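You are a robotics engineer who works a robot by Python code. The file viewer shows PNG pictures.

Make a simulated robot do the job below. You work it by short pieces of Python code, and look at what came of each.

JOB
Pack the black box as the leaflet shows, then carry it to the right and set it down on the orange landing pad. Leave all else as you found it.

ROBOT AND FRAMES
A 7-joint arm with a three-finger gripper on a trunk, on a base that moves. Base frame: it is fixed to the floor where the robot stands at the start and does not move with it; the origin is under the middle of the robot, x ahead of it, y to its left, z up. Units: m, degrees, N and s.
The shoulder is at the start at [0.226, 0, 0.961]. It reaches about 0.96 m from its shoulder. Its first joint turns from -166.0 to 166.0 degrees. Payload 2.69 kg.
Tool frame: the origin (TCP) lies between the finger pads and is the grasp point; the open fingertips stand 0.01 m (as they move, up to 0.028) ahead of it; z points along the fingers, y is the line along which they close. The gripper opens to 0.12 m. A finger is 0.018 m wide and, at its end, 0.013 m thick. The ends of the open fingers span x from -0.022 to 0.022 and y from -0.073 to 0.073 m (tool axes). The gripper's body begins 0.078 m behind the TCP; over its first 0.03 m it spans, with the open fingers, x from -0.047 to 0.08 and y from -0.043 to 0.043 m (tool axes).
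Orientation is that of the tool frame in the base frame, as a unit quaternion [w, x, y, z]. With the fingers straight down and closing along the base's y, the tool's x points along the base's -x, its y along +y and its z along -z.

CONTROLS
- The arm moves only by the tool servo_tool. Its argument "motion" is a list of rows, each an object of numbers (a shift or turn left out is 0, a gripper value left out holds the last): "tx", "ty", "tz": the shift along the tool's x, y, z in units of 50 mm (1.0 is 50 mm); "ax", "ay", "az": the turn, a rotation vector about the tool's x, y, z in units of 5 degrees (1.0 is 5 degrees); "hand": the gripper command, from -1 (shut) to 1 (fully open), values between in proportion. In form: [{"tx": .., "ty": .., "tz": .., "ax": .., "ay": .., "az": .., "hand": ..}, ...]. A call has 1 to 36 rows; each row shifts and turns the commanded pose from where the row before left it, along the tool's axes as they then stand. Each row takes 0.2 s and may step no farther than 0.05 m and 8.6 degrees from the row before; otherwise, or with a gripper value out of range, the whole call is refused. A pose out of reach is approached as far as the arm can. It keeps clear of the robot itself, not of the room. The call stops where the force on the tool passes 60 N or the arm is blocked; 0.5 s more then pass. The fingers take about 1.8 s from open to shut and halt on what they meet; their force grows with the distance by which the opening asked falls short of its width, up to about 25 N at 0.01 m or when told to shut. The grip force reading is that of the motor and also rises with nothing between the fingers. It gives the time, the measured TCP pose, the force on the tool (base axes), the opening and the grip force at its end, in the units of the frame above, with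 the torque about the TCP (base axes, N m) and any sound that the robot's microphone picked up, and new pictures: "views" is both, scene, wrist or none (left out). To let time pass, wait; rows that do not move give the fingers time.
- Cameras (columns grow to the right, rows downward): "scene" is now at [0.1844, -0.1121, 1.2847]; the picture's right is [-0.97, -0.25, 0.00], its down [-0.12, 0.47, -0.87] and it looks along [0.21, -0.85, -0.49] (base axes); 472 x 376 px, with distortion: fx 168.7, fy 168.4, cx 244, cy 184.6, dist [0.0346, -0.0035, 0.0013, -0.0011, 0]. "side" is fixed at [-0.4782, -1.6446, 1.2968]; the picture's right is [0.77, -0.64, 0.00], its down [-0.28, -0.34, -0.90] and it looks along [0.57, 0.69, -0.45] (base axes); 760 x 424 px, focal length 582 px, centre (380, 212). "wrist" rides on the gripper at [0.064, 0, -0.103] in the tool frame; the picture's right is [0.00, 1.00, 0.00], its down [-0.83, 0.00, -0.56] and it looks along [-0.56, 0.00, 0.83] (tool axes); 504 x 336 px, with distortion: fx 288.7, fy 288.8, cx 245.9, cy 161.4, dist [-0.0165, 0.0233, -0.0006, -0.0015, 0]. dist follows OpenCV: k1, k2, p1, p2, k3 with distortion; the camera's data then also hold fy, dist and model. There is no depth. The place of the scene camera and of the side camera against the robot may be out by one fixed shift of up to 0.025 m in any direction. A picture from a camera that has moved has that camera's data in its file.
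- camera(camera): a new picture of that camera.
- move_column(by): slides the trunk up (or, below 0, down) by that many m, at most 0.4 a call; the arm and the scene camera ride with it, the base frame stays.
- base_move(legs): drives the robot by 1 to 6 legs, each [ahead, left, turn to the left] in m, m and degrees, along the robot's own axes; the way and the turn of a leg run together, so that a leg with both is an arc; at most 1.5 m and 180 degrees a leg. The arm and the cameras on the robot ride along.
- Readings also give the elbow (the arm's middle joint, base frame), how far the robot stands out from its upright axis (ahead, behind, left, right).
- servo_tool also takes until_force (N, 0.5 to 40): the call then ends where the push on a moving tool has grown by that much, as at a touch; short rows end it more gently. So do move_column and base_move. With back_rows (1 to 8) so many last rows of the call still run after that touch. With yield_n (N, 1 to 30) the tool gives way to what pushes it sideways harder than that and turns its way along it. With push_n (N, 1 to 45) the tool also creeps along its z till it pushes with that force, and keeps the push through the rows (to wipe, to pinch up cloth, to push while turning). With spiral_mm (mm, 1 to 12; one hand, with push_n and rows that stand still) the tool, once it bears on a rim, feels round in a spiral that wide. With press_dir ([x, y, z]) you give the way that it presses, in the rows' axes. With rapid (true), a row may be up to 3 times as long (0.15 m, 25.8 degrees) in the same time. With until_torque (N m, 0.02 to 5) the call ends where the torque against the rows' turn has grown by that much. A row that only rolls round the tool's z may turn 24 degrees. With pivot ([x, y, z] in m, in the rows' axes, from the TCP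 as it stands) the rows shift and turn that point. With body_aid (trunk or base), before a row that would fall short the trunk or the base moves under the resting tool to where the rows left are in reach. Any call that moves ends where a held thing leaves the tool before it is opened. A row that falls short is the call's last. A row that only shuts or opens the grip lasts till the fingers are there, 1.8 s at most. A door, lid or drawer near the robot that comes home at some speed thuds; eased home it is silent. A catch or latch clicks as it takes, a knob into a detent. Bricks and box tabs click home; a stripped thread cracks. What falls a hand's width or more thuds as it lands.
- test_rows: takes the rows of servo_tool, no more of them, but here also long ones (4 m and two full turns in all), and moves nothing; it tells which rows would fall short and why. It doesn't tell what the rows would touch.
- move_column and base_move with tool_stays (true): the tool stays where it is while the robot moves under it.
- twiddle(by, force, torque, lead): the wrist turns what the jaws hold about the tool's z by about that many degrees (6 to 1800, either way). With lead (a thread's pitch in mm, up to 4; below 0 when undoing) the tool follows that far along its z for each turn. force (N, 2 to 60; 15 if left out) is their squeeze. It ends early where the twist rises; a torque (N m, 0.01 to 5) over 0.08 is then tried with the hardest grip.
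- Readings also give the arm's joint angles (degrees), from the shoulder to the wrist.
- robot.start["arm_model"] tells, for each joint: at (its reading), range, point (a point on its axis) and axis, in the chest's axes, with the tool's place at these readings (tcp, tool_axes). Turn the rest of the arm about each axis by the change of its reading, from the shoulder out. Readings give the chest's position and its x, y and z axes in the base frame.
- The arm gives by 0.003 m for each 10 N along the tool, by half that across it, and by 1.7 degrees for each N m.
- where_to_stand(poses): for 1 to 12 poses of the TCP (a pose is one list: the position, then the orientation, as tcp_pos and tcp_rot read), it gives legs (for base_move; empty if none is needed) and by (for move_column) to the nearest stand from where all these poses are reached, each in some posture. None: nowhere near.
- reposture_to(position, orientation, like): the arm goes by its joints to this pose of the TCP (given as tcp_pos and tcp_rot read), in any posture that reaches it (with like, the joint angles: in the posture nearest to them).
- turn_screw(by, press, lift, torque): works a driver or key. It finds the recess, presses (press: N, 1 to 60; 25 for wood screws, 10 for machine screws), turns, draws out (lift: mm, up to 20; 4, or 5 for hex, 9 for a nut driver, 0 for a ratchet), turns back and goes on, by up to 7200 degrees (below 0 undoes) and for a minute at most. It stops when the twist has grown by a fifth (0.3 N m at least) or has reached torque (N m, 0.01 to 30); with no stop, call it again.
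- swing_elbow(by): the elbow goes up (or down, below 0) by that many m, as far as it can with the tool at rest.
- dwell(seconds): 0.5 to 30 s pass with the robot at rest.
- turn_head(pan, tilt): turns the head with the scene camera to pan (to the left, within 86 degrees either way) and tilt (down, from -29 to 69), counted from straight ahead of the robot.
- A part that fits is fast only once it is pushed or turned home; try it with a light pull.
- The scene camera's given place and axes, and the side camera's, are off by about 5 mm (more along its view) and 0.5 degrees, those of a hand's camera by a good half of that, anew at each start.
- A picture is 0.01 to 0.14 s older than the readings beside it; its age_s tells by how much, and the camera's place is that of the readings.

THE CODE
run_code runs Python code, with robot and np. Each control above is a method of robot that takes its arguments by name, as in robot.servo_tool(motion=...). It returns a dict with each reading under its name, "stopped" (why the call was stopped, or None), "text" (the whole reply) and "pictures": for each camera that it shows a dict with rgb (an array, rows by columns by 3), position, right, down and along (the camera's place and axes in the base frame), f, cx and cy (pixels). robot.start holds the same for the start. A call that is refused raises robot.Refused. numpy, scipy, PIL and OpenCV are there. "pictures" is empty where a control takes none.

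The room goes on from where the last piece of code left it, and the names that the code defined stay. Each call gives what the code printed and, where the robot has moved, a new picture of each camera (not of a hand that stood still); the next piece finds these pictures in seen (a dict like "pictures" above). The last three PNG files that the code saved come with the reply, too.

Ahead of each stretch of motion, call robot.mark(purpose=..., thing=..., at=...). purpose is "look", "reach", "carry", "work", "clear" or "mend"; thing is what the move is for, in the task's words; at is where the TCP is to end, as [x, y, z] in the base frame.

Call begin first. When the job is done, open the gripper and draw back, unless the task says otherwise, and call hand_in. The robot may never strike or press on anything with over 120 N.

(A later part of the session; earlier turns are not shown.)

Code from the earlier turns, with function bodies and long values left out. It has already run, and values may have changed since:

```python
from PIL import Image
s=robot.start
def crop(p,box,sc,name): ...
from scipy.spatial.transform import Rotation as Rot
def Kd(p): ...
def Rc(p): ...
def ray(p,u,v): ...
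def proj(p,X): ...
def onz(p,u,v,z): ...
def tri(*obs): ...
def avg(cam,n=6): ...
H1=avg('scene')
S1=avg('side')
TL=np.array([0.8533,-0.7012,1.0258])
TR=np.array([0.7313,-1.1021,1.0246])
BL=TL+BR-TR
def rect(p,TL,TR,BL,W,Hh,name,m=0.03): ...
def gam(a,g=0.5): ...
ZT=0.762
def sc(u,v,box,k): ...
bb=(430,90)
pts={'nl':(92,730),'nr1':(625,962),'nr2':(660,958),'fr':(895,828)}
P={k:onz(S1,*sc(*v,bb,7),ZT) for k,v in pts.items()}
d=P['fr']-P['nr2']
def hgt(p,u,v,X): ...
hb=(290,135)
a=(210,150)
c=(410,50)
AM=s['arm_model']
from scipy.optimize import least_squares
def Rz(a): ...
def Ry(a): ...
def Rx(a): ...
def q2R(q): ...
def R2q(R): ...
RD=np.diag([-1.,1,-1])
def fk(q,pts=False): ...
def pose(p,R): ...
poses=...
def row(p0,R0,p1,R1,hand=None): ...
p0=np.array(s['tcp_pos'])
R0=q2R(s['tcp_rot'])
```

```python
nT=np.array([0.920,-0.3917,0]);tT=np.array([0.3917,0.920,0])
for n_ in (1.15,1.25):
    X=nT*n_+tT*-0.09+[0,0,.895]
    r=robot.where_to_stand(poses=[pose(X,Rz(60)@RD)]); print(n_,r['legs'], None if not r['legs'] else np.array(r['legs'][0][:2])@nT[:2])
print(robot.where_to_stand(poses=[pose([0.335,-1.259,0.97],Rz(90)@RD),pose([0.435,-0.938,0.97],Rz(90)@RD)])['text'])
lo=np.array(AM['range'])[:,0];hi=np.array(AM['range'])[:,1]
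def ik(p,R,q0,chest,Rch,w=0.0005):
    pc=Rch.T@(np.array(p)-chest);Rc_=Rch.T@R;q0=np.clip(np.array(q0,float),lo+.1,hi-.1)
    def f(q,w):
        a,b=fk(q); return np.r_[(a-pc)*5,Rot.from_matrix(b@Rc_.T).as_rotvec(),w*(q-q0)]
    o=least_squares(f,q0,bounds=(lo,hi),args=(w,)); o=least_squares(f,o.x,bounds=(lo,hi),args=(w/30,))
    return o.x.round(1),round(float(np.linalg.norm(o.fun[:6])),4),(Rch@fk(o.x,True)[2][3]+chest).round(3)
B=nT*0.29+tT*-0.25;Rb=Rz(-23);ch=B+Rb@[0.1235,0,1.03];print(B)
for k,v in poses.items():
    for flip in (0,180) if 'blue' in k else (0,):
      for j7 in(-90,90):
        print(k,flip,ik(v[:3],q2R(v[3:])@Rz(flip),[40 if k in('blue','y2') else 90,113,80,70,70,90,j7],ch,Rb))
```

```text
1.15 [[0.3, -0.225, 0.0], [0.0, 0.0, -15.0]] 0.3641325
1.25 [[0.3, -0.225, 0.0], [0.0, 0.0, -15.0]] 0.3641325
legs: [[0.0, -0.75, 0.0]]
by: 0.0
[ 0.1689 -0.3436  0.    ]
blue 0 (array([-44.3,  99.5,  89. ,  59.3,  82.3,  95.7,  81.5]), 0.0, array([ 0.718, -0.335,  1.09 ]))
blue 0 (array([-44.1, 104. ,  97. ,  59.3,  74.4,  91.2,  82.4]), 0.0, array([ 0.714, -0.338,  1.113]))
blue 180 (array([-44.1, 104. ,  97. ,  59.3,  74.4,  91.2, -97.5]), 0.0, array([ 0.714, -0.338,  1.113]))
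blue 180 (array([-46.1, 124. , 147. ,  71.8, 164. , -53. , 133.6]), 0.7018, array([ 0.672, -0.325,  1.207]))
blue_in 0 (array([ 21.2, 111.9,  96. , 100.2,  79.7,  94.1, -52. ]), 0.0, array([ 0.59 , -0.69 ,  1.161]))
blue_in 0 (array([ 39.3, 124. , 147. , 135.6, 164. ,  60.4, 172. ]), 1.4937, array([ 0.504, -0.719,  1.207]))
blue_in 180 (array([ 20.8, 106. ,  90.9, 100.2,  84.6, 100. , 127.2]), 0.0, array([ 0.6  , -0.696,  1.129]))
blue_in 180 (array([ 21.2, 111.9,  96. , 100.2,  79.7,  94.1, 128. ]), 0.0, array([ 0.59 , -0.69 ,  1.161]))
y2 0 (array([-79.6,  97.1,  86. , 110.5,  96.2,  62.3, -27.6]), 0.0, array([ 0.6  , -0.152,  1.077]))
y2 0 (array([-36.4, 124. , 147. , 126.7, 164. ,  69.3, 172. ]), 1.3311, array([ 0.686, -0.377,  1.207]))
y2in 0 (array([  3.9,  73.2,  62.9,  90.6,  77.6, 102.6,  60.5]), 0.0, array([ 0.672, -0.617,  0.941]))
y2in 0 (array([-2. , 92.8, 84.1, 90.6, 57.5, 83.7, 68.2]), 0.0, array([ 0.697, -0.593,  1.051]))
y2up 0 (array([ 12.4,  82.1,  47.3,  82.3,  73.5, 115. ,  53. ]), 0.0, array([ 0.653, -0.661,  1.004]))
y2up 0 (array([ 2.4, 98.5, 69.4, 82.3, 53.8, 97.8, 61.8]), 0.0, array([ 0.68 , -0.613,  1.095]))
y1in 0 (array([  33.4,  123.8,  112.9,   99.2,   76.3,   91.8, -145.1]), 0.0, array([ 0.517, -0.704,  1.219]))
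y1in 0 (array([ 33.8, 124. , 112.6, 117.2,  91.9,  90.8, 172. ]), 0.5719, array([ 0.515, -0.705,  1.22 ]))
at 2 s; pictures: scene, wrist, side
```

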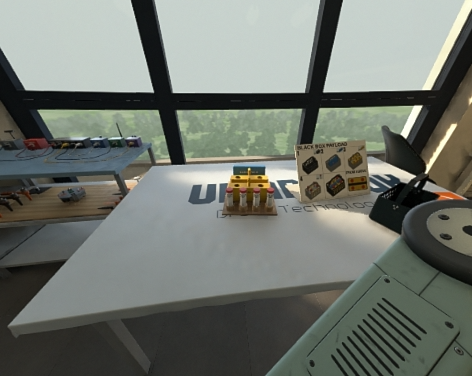

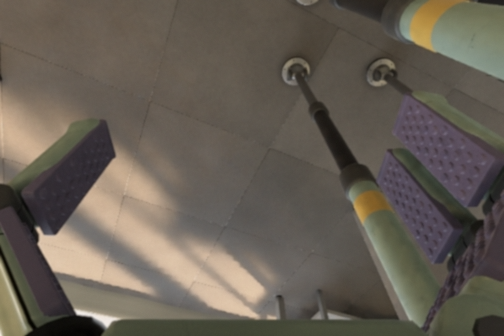

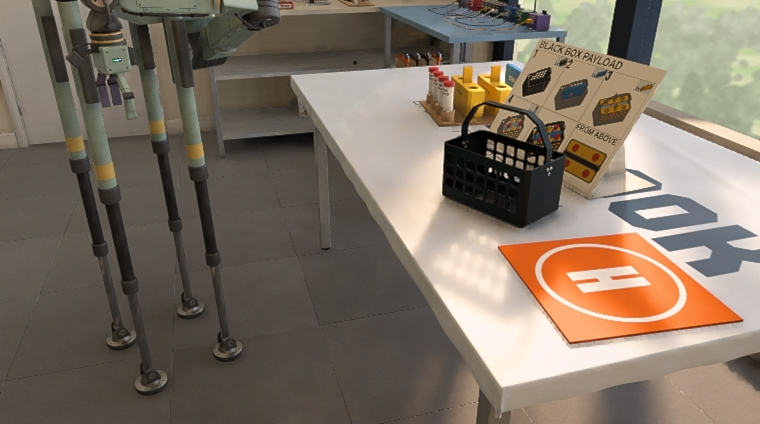

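```python
B=nT*0.285+tT*-0.25
robot.mark(purpose="reach",thing="blue pack and black box on the table",at=[float(x) for x in B+Rz(-23)@np.array([-0.119,-0.326,0.981])])
r=robot.move_column(by=0.06); print(r['text'])
r=robot.base_move(legs=[[0,0,-23.2],[0.283,-0.253,0]]); print(r['text'])
H2=r['pictures']['scene']
crop(H2,(0,0,472,376),2.5,'a.png')
```

```text
time_s: 2.8
tcp_pos: [-0.1189, -0.3229, 0.98]
tcp_rot: [0.0, -0.001, 1.0, -0.001]
wrist_force: [0.0, 0.1, -0.2]
torque: [0.0, 0.01, 0.02]
finger_gap: 0.1201
grasp_force: 0.1
joint angles: [81.5, 113.0, 79.3, 101.4, 65.3, 95.1, -6.2]
elbow: [0.2387, -0.328, 1.169]
trunk travel left (down, up): [-0.598, 0.015]
robot x, y, heading: [0.0021, 0.0027, 0.2]
stands out: [0.306, 0.306, 0.306, 0.407]
chest position: [0.1257, -0.0005, 1.0216]
chest axes: [[1.0, 0.0, -0.0001], [0.0, 1.0, 0.0], [0.0001, 0.0, 1.0]]
head pan, tilt: [-30.0, 30.0]
time_s: 7.6
tcp_pos: [-0.0731, -0.5852, 0.9805]
tcp_rot: [0.0, 0.201, 0.98, 0.001]
wrist_force: [0.0, 0.1, 0.6]
torque: [-0.01, 0.0, -0.01]
finger_gap: 0.1201
grasp_force: 0.0
joint angles: [82.8, 107.9, 75.3, 101.2, 69.2, 100.2, -8.3]
elbow: [0.2447, -0.7416, 1.1382]
trunk travel left (down, up): [-0.598, 0.016]
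robot x, y, heading: [0.1667, -0.3326, -23.3]
stands out: [0.306, 0.306, 0.306, 0.413]
chest position: [0.2791, -0.3846, 1.0214]
chest axes: [[0.9189, -0.3945, 0.0], [0.3945, 0.9189, 0.0001], [0.0, -0.0001, 1.0]]
head pan, tilt: [-30.0, 30.0]
at 8 s; pictures: scene, wrist, side, a.png
```

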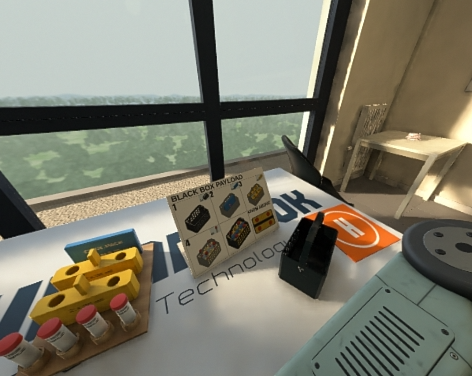

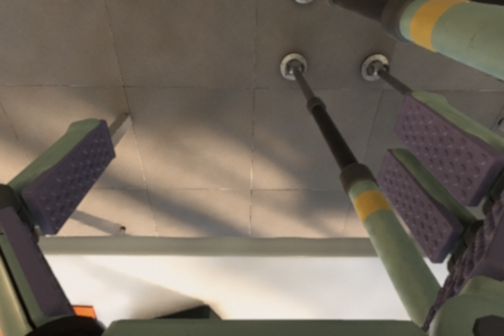

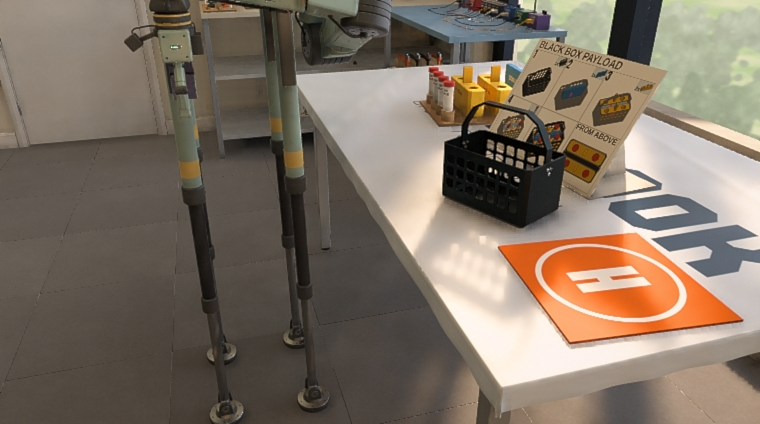

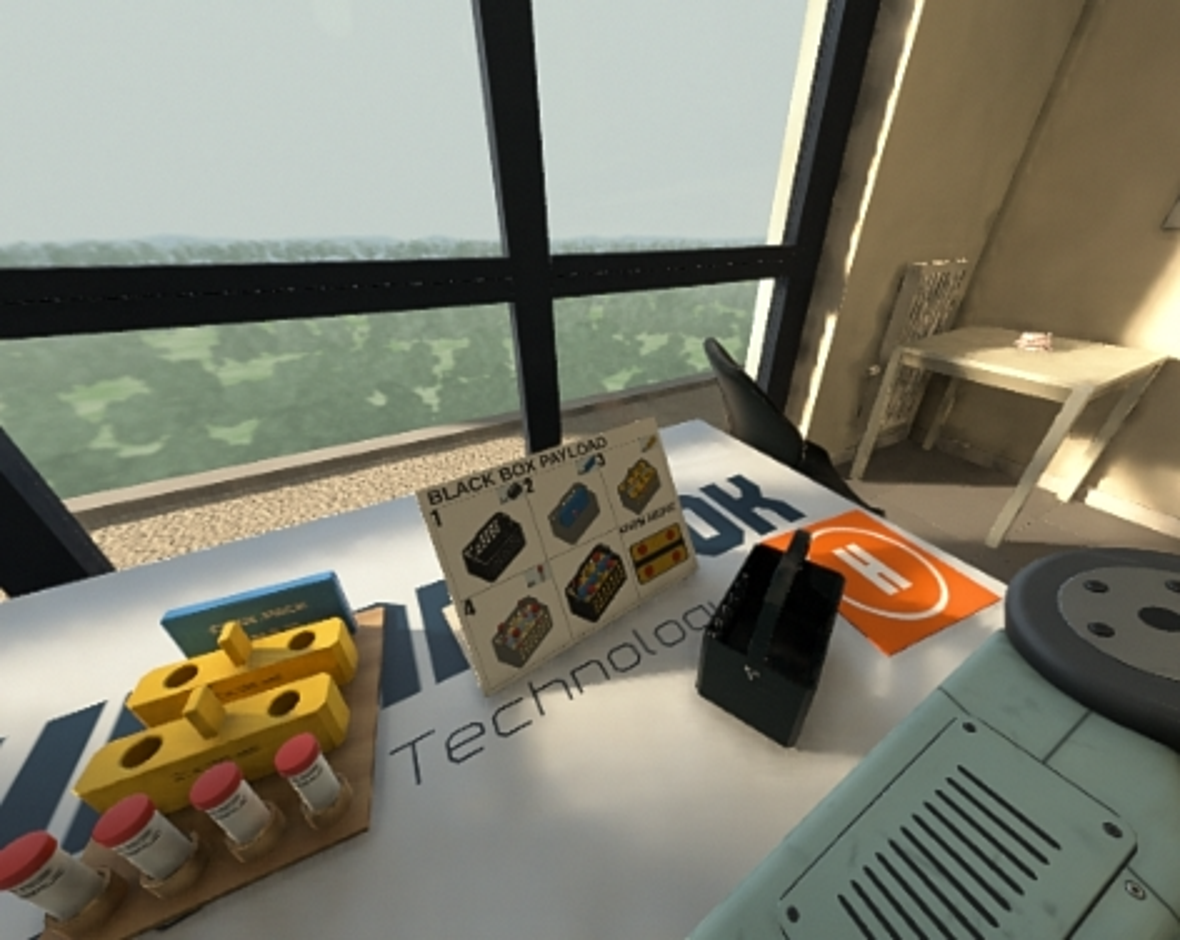

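```python
H2=avg('scene',10)
print({k:v for k,v in H2.items() if k!='rgb'})
crop(gam(H2['rgb'],.45),(268,205,348,305),10,'a.png')
rect(H2,TL,TR,BL,1260,900,'b.png',0.06)
crop(H2,(0,220,165,376),6,'c.png')
```

```text
{'position': array([ 0.3749, -0.4883,  1.343 ]), 'right': array([-0.8015, -0.598 , -0.0001]), 'down': array([-0.2988,  0.4007, -0.8661]), 'along': array([ 0.518 , -0.6942, -0.4998]), 'f': 168.7, 'cx': 244.0, 'cy': 184.6, 'fy': 168.4, 'dist': array([ 0.0346, -0.0035,  0.0013, -0.0011,  0.    ]), 'model': 'radial', 'age_s': 0.03}
at 8 s; pictures: a.png, b.png, c.png
```

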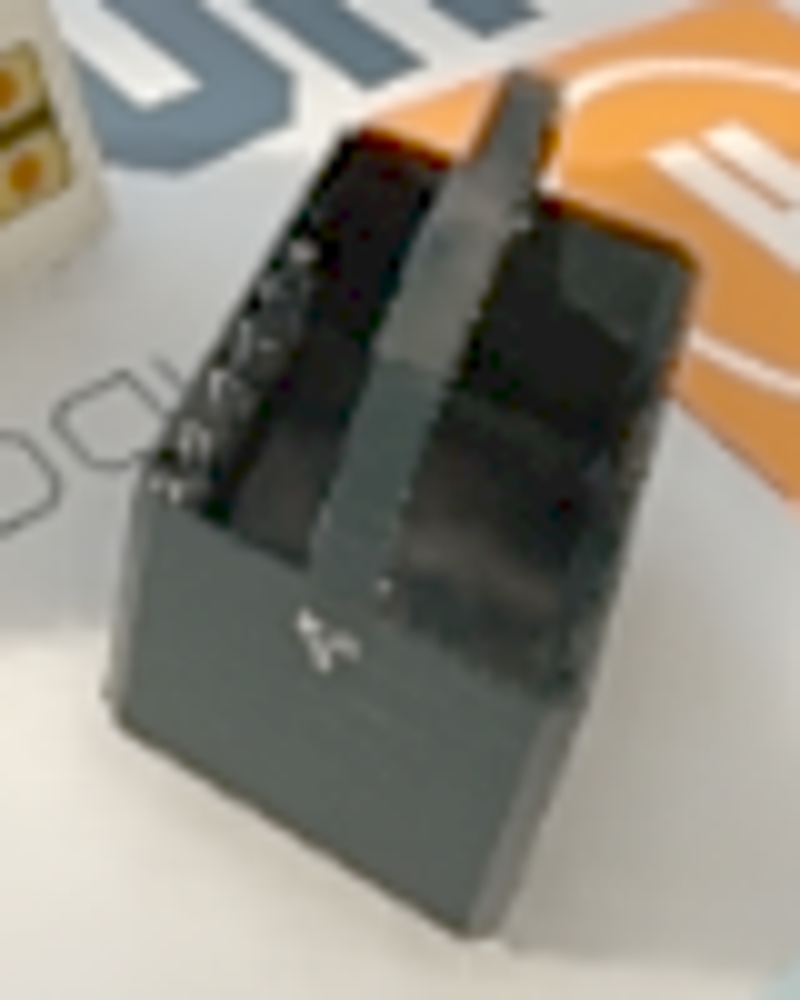

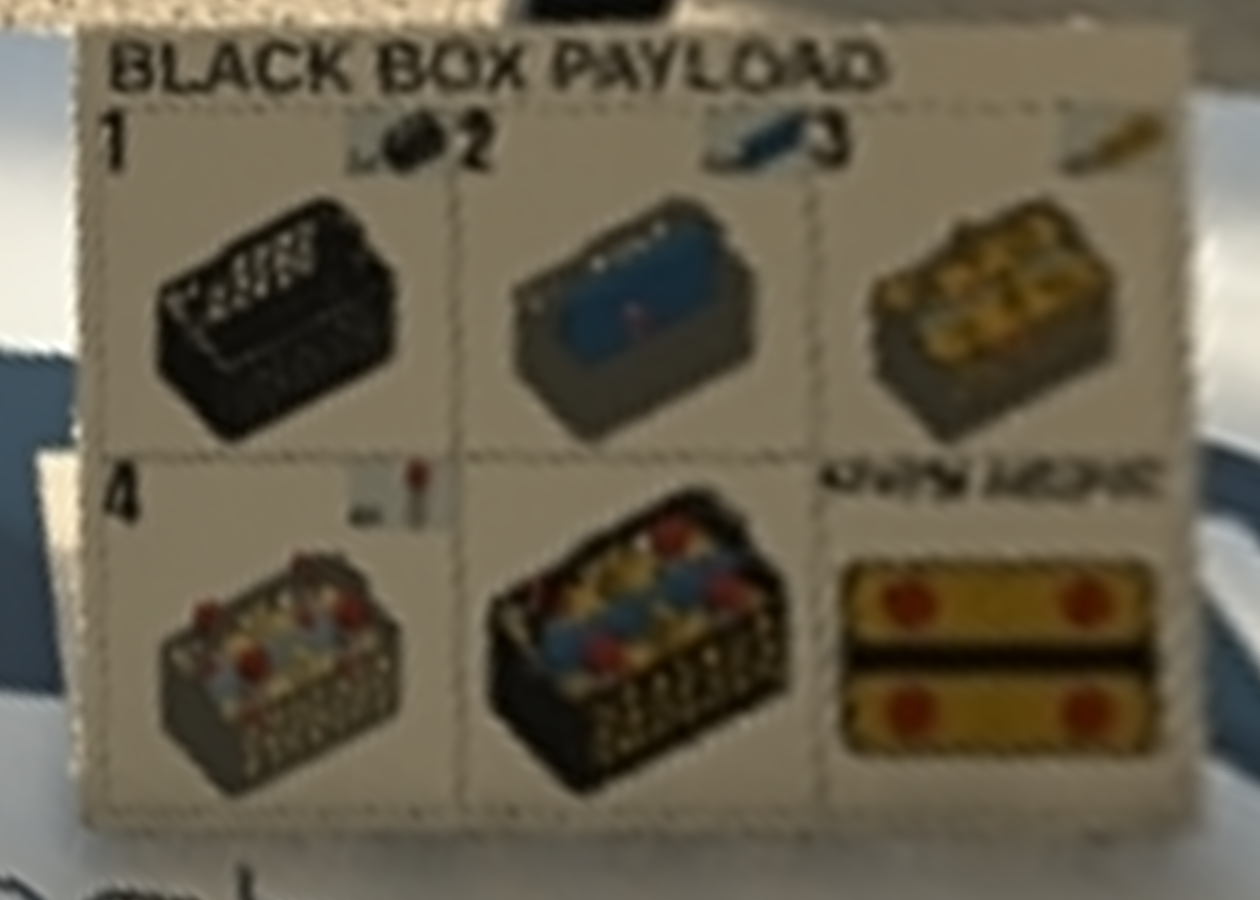

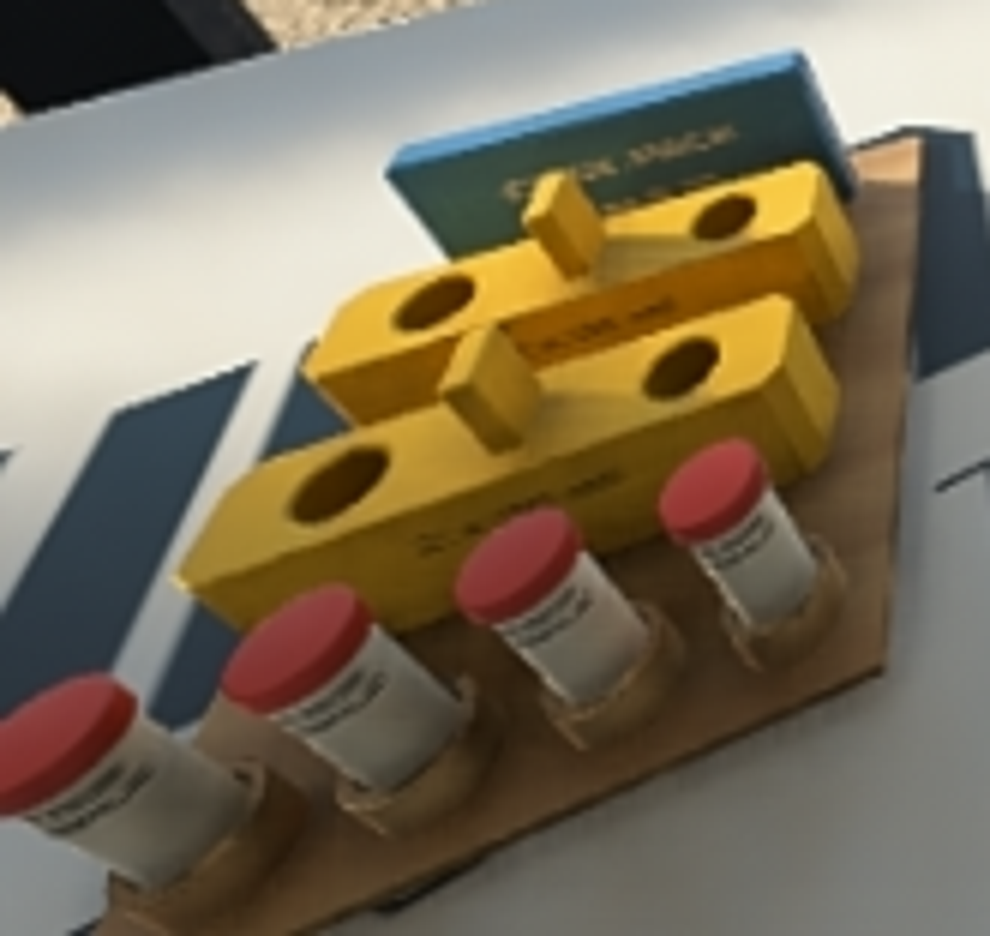

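```python
from scipy.interpolate import CubicSpline, PchipInterpolator
from scipy.spatial.transform import Slerp
last=r
def cur(): return np.array(last['tcp_pos']),q2R(last['tcp_rot'])
HAND=1.0
def plan(wps,v=0.04,w=7.0,hand=None,ease=True,start=None,hspan=(0,1),nmin=1):
    p,R=start if start is not None else cur()
    Ps=np.array([p]+[np.array(x[0],float) for x in wps]);Rs=Rot.from_matrix([R]+[x[1] for x in wps])
    seg=[max(np.linalg.norm(Ps[i+1]-Ps[i])/v,np.degrees((Rs[i].inv()*Rs[i+1]).magnitude())/w,1e-3) for i in range(len(wps))]
    T=np.r_[0,np.cumsum(seg)];sp=PchipInterpolator(T,Ps);sl=Slerp(T,Rs)
    tt=np.linspace(0,T[-1],600);pp=sp(tt);rr=sl(tt)
    ds=np.maximum(np.linalg.norm(np.diff(pp,axis=0),axis=1)/v,np.degrees((rr[:-1].inv()*rr[1:]).magnitude())/w)+1e-9
    S=np.r_[0,np.cumsum(ds)]
    n=max(nmin,int(np.ceil(S[-1]+(1.0 if ease else 0))))
    wt=np.ones(n)
    if ease and n>2: wt[0]=wt[-1]=0.5
    ts=np.clip(np.interp(np.r_[0,np.cumsum(wt)]/wt.sum()*S[-1],S,tt),0,T[-1])
    PP=sp(ts);RR=sl(ts).as_matrix();rows=[]
    for i in range(n):
        h=None
        if hand is not None:
            f=np.clip(((i+1)/n-hspan[0])/(hspan[1]-hspan[0]),0,1);h=HAND+(hand-HAND)*f
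        rows.append(row(PP[i],RR[i],PP[i+1],RR[i+1],h))
    return rows
def show(r):
    print('t',r['time_s'],'stop',r['stopped'],'p',r['tcp_pos'],'q',r['tcp_rot'],'F',r['wrist_force'],'T',r['torque'],'gap',r['finger_gap'],'gf',r['grasp_force'],'J',r['joint angles'],'elb',r['elbow'])
    ex=[k for k in r if k not in s and k not in('pictures',)]
    for k in ex: print('  ',k,r[k])
def run(rows,**kw):
    global last,HAND
    for i in range(0,len(rows),36):
        last=robot.servo_tool(motion=rows[i:i+36],**kw)
        for x in rows[i:i+36]:
            if 'hand' in x: HAND=x['hand']
        show(last)
        if last['stopped']: break
    return last
def go(wps,v=0.04,w=7.0,hand=None,test=True,hspan=(0,1),ease=True,nmin=1,**kw):
    rows=plan(wps,v,w,hand,hspan=hspan,ease=ease,nmin=nmin)
    if test and len(rows)<=36:
        t=robot.test_rows(motion=rows)['text']
        if 'every row is in reach' not in t: print(t); raise RuntimeError('not in reach')
    r=run(rows,**kw); p,R=cur()
    print('   err mm',((p-wps[-1][0])*1000).round(1),'deg',np.degrees(Rot.from_matrix(R@wps[-1][1].T).as_rotvec()).round(2),'rows',len(rows))
    return r
def mark(purpose,thing,at): robot.mark(purpose=purpose,thing=thing,at=[round(float(x),4) for x in at])
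def wpic(n=6):
    p=avg('wrist',n);p['tcp'],p['R']=cur();p['gap']=last['finger_gap'];return p
mark('reach','blue cool pack, passing over the black box',[1.02,-0.53,0.90])
go([([0.08,-0.80,1.03],Rz(-12)@Ry(-4)@RD),([0.32,-0.91,1.05],Ry(-8)@RD)])
W1=wpic()
crop(gam(W1['rgb'],.6),(0,0,504,336),2.6,'a.png')
```

```text
t 11.0 stop None p [0.3217, -0.91, 1.0498] q [0.07, -0.001, 0.998, 0.002] F [-0.4, 1.6, -0.4] T [-0.02, -0.02, 0.0] gap 0.1201 gf 0.1 J [26.6, 112.4, 72.1, 90.0, 71.1, 113.2, 34.6] elb [0.5566, -0.6962, 1.167]
   joints allow a turn about the tool's z of [130.0, -210.0]
   err mm [ 1.7  0.  -0.2] deg [ 0.22 -0.02  0.13] rows 15
at 11 s; pictures: scene, wrist, side, a.png
```

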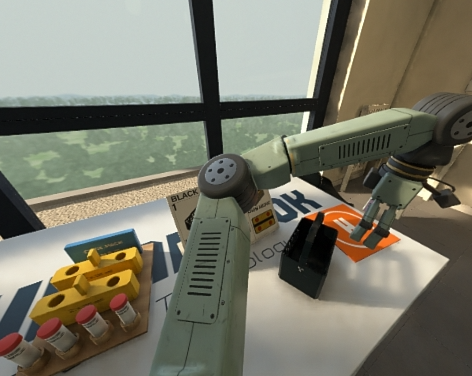

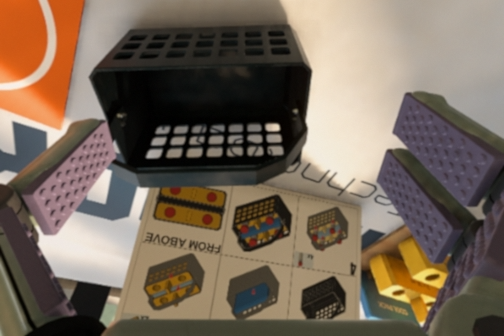

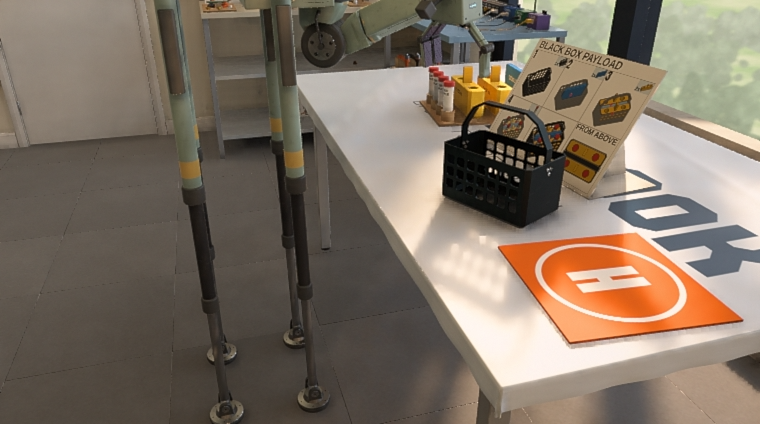

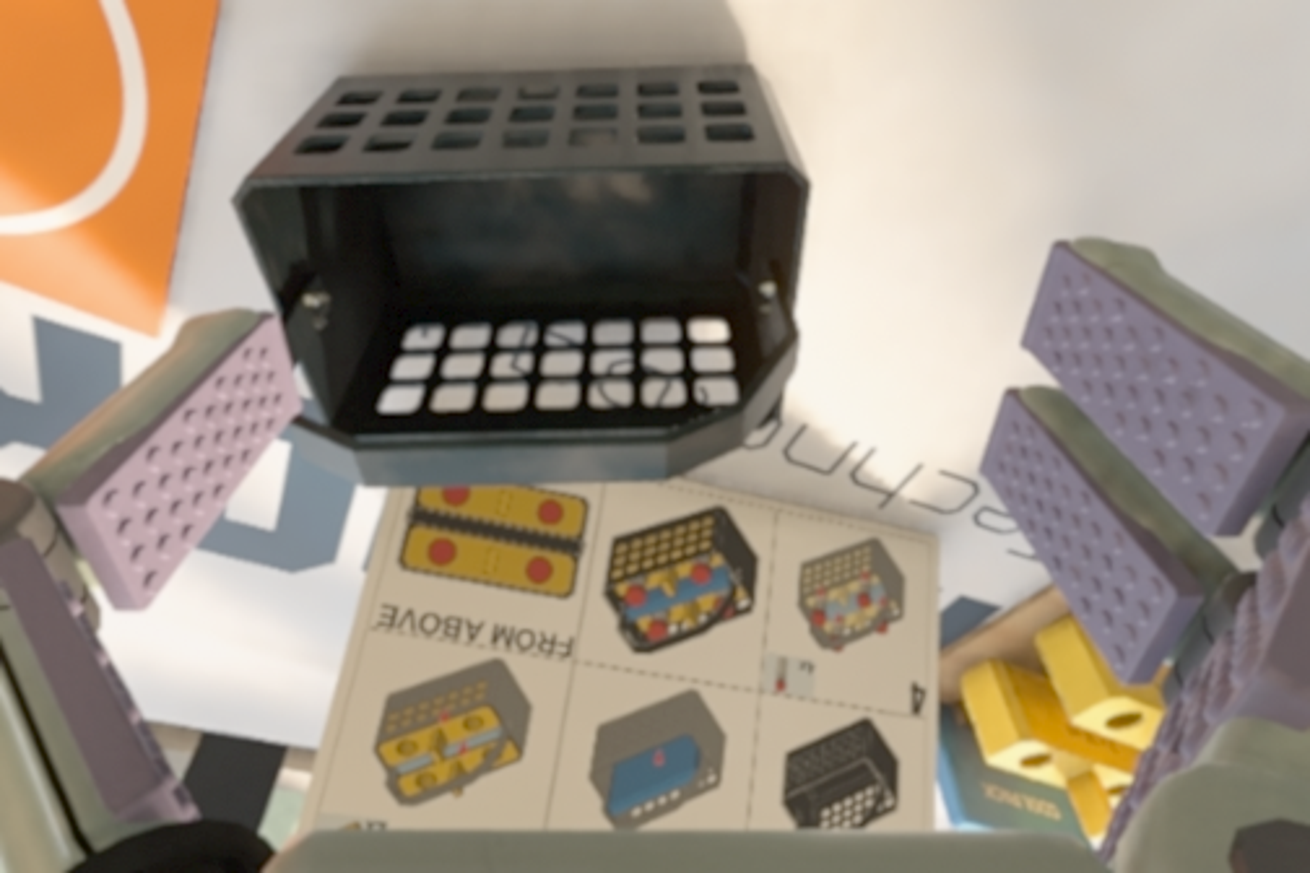

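```python
S2=avg('side');H3=avg('scene')
rect(W1,TL,TR,BL,1260,900,'a.png',0.06)
crop(gam(W1['rgb'],.4),(80,15,320,195),5.5,'b.png')
im1=Image.fromarray(gam(S2['rgb'],.7)).crop((390,0,520,110)).resize((780,660),Image.BICUBIC)
im2=Image.fromarray(gam(H3['rgb'],.7)).crop((340,140,460,250)).resize((720,660),Image.BICUBIC)
im=Image.new('RGB',(1500,660));im.paste(im1,(0,0));im.paste(im2,(780,0));im.save('c.png')
print({k:v for k,v in W1.items() if k!='rgb'})
```

```text
{'position': array([ 0.2439, -0.91  ,  1.1439]), 'right': array([-0.0063,  1.    ,  0.0029]), 'down': array([0.7458, 0.0028, 0.666 ]), 'along': array([ 0.666 ,  0.0063, -0.7458]), 'f': 288.7, 'cx': 245.9, 'cy': 161.4, 'fy': 288.8, 'dist': array([-0.0165,  0.0233, -0.0006, -0.0015,  0.    ]), 'model': 'radial', 'age_s': 0.054, 'tcp': array([ 0.3217, -0.91  ,  1.0498]), 'R': array([[-0.9902, -0.0023,  0.1396],
       [-0.0017,  1.    ,  0.0041],
       [-0.1396,  0.0038, -0.9902]]), 'gap': 0.1201}
at 11 s; pictures: a.png, b.png, c.png
```

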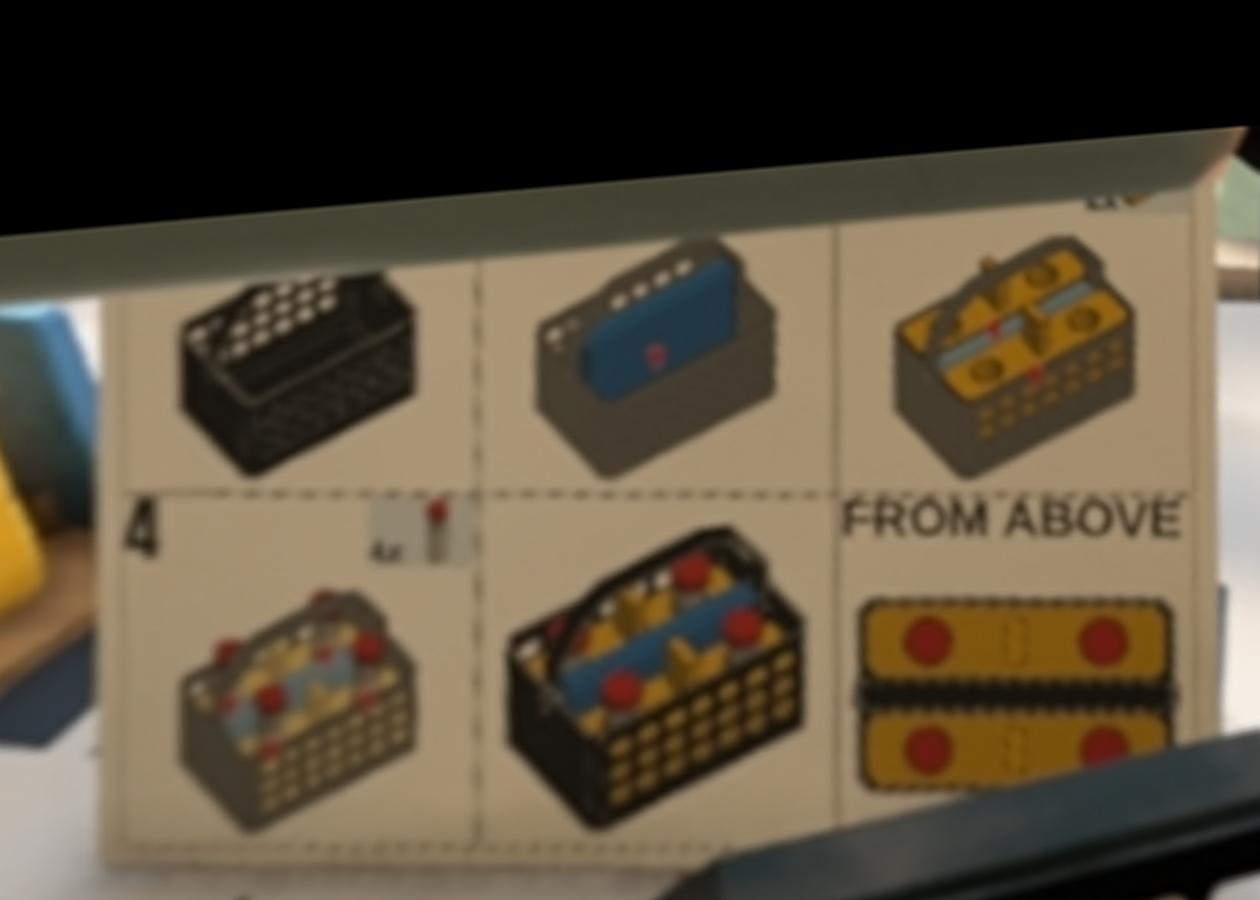

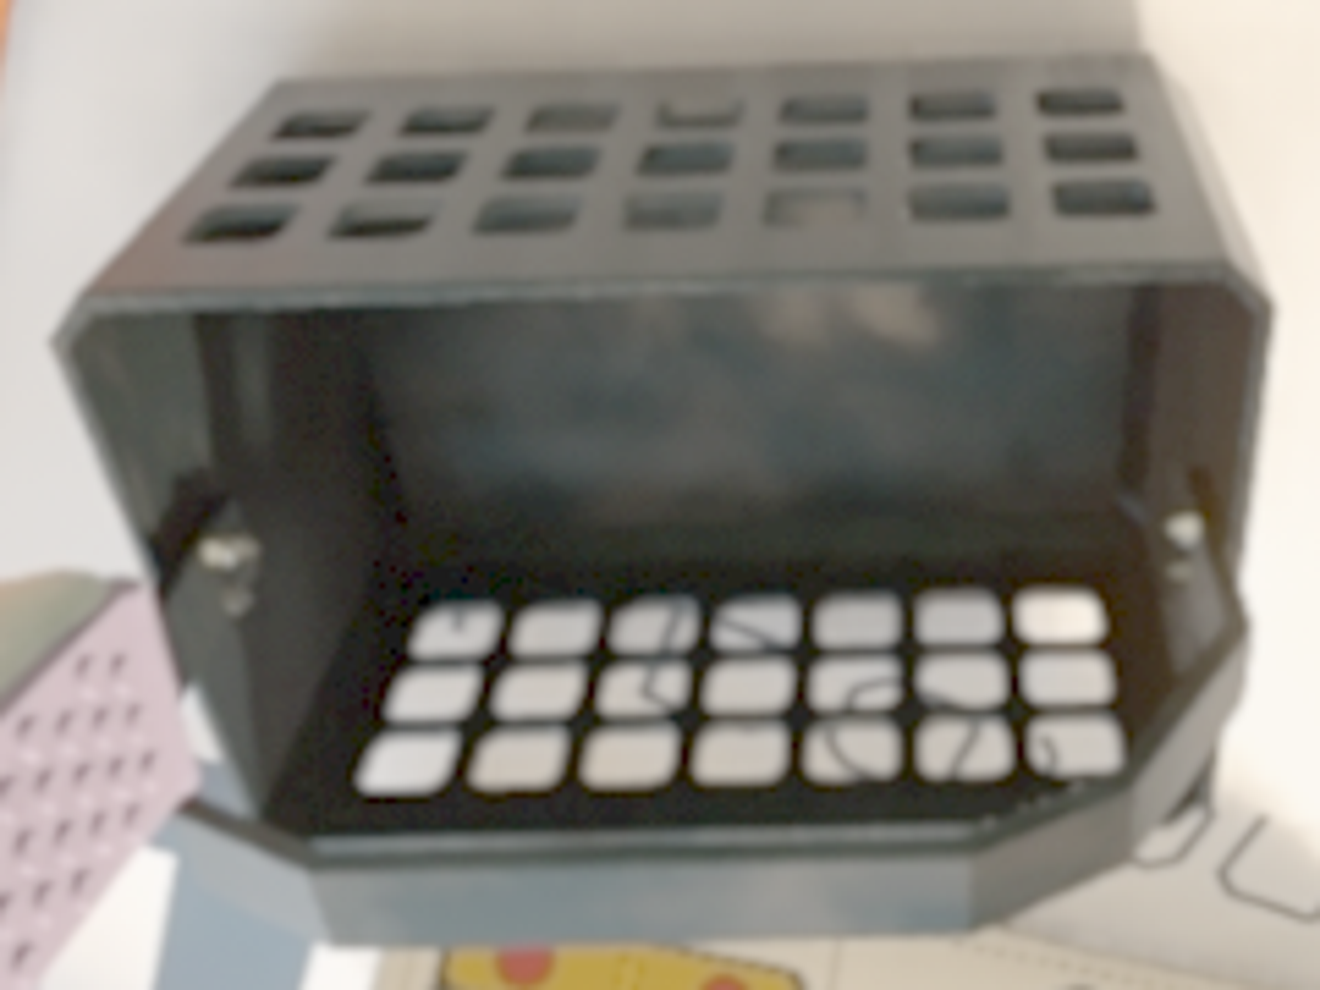

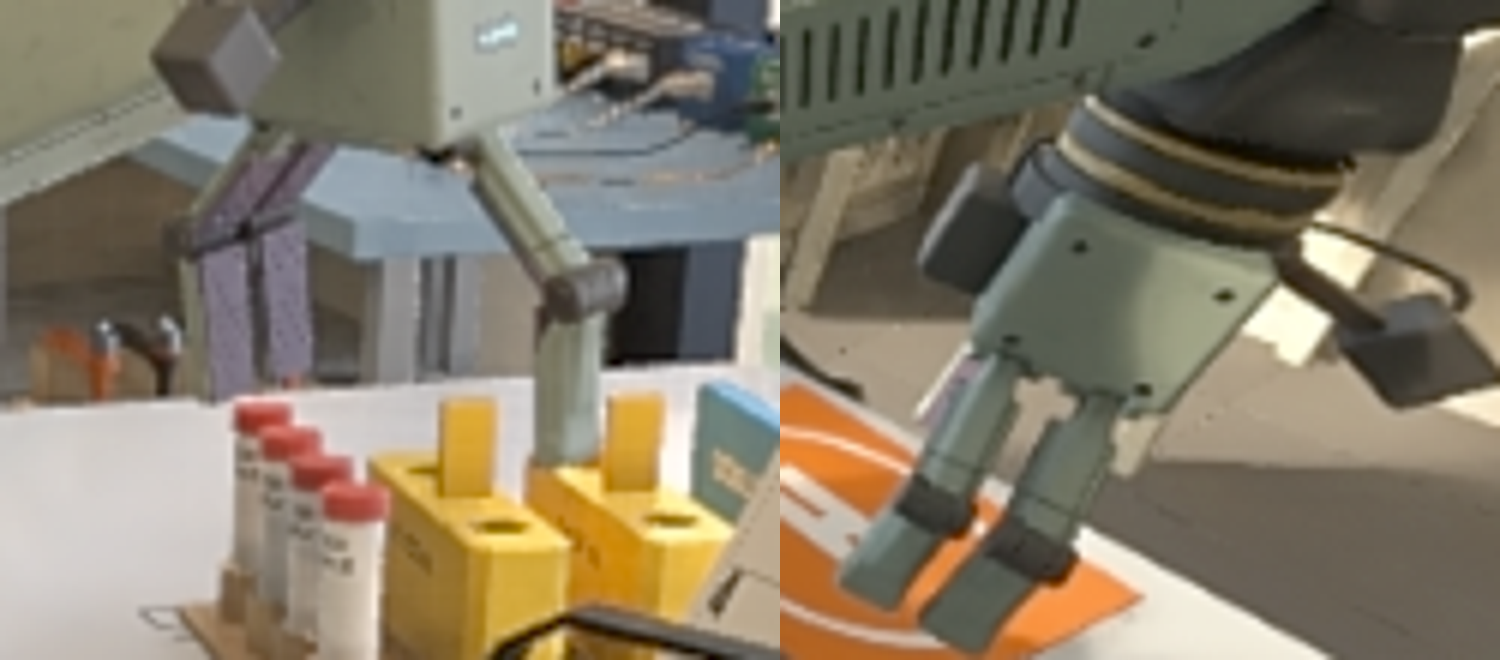

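```python
mark('reach','blue cool pack',[1.02,-0.53,0.90])
go([([0.56,-0.72,1.05],Rz(22)@Ry(-3)@RD),([0.80,-0.565,1.04],Rz(45)@RD)])
W2=wpic()
crop(gam(W2['rgb'],.8),(0,0,504,336),2.8,'a.png')
```

```text
t 14.6 stop None p [0.7993, -0.5679, 1.0375] q [-0.004, -0.383, 0.924, -0.003] F [-1.1, -0.5, 0.9] T [0.01, 0.0, -0.01] gap 0.1201 gf 0.1 J [-59.3, 110.3, 68.3, 99.5, 64.9, 106.2, 64.0] elb [0.6598, -0.255, 1.1566]
   joints allow a turn about the tool's z of [110.0, -240.0]
   err mm [-0.7 -2.9 -2.5] deg [-0.49  0.29  0.03] rows 16
at 15 s; pictures: scene, wrist, side, a.png
```

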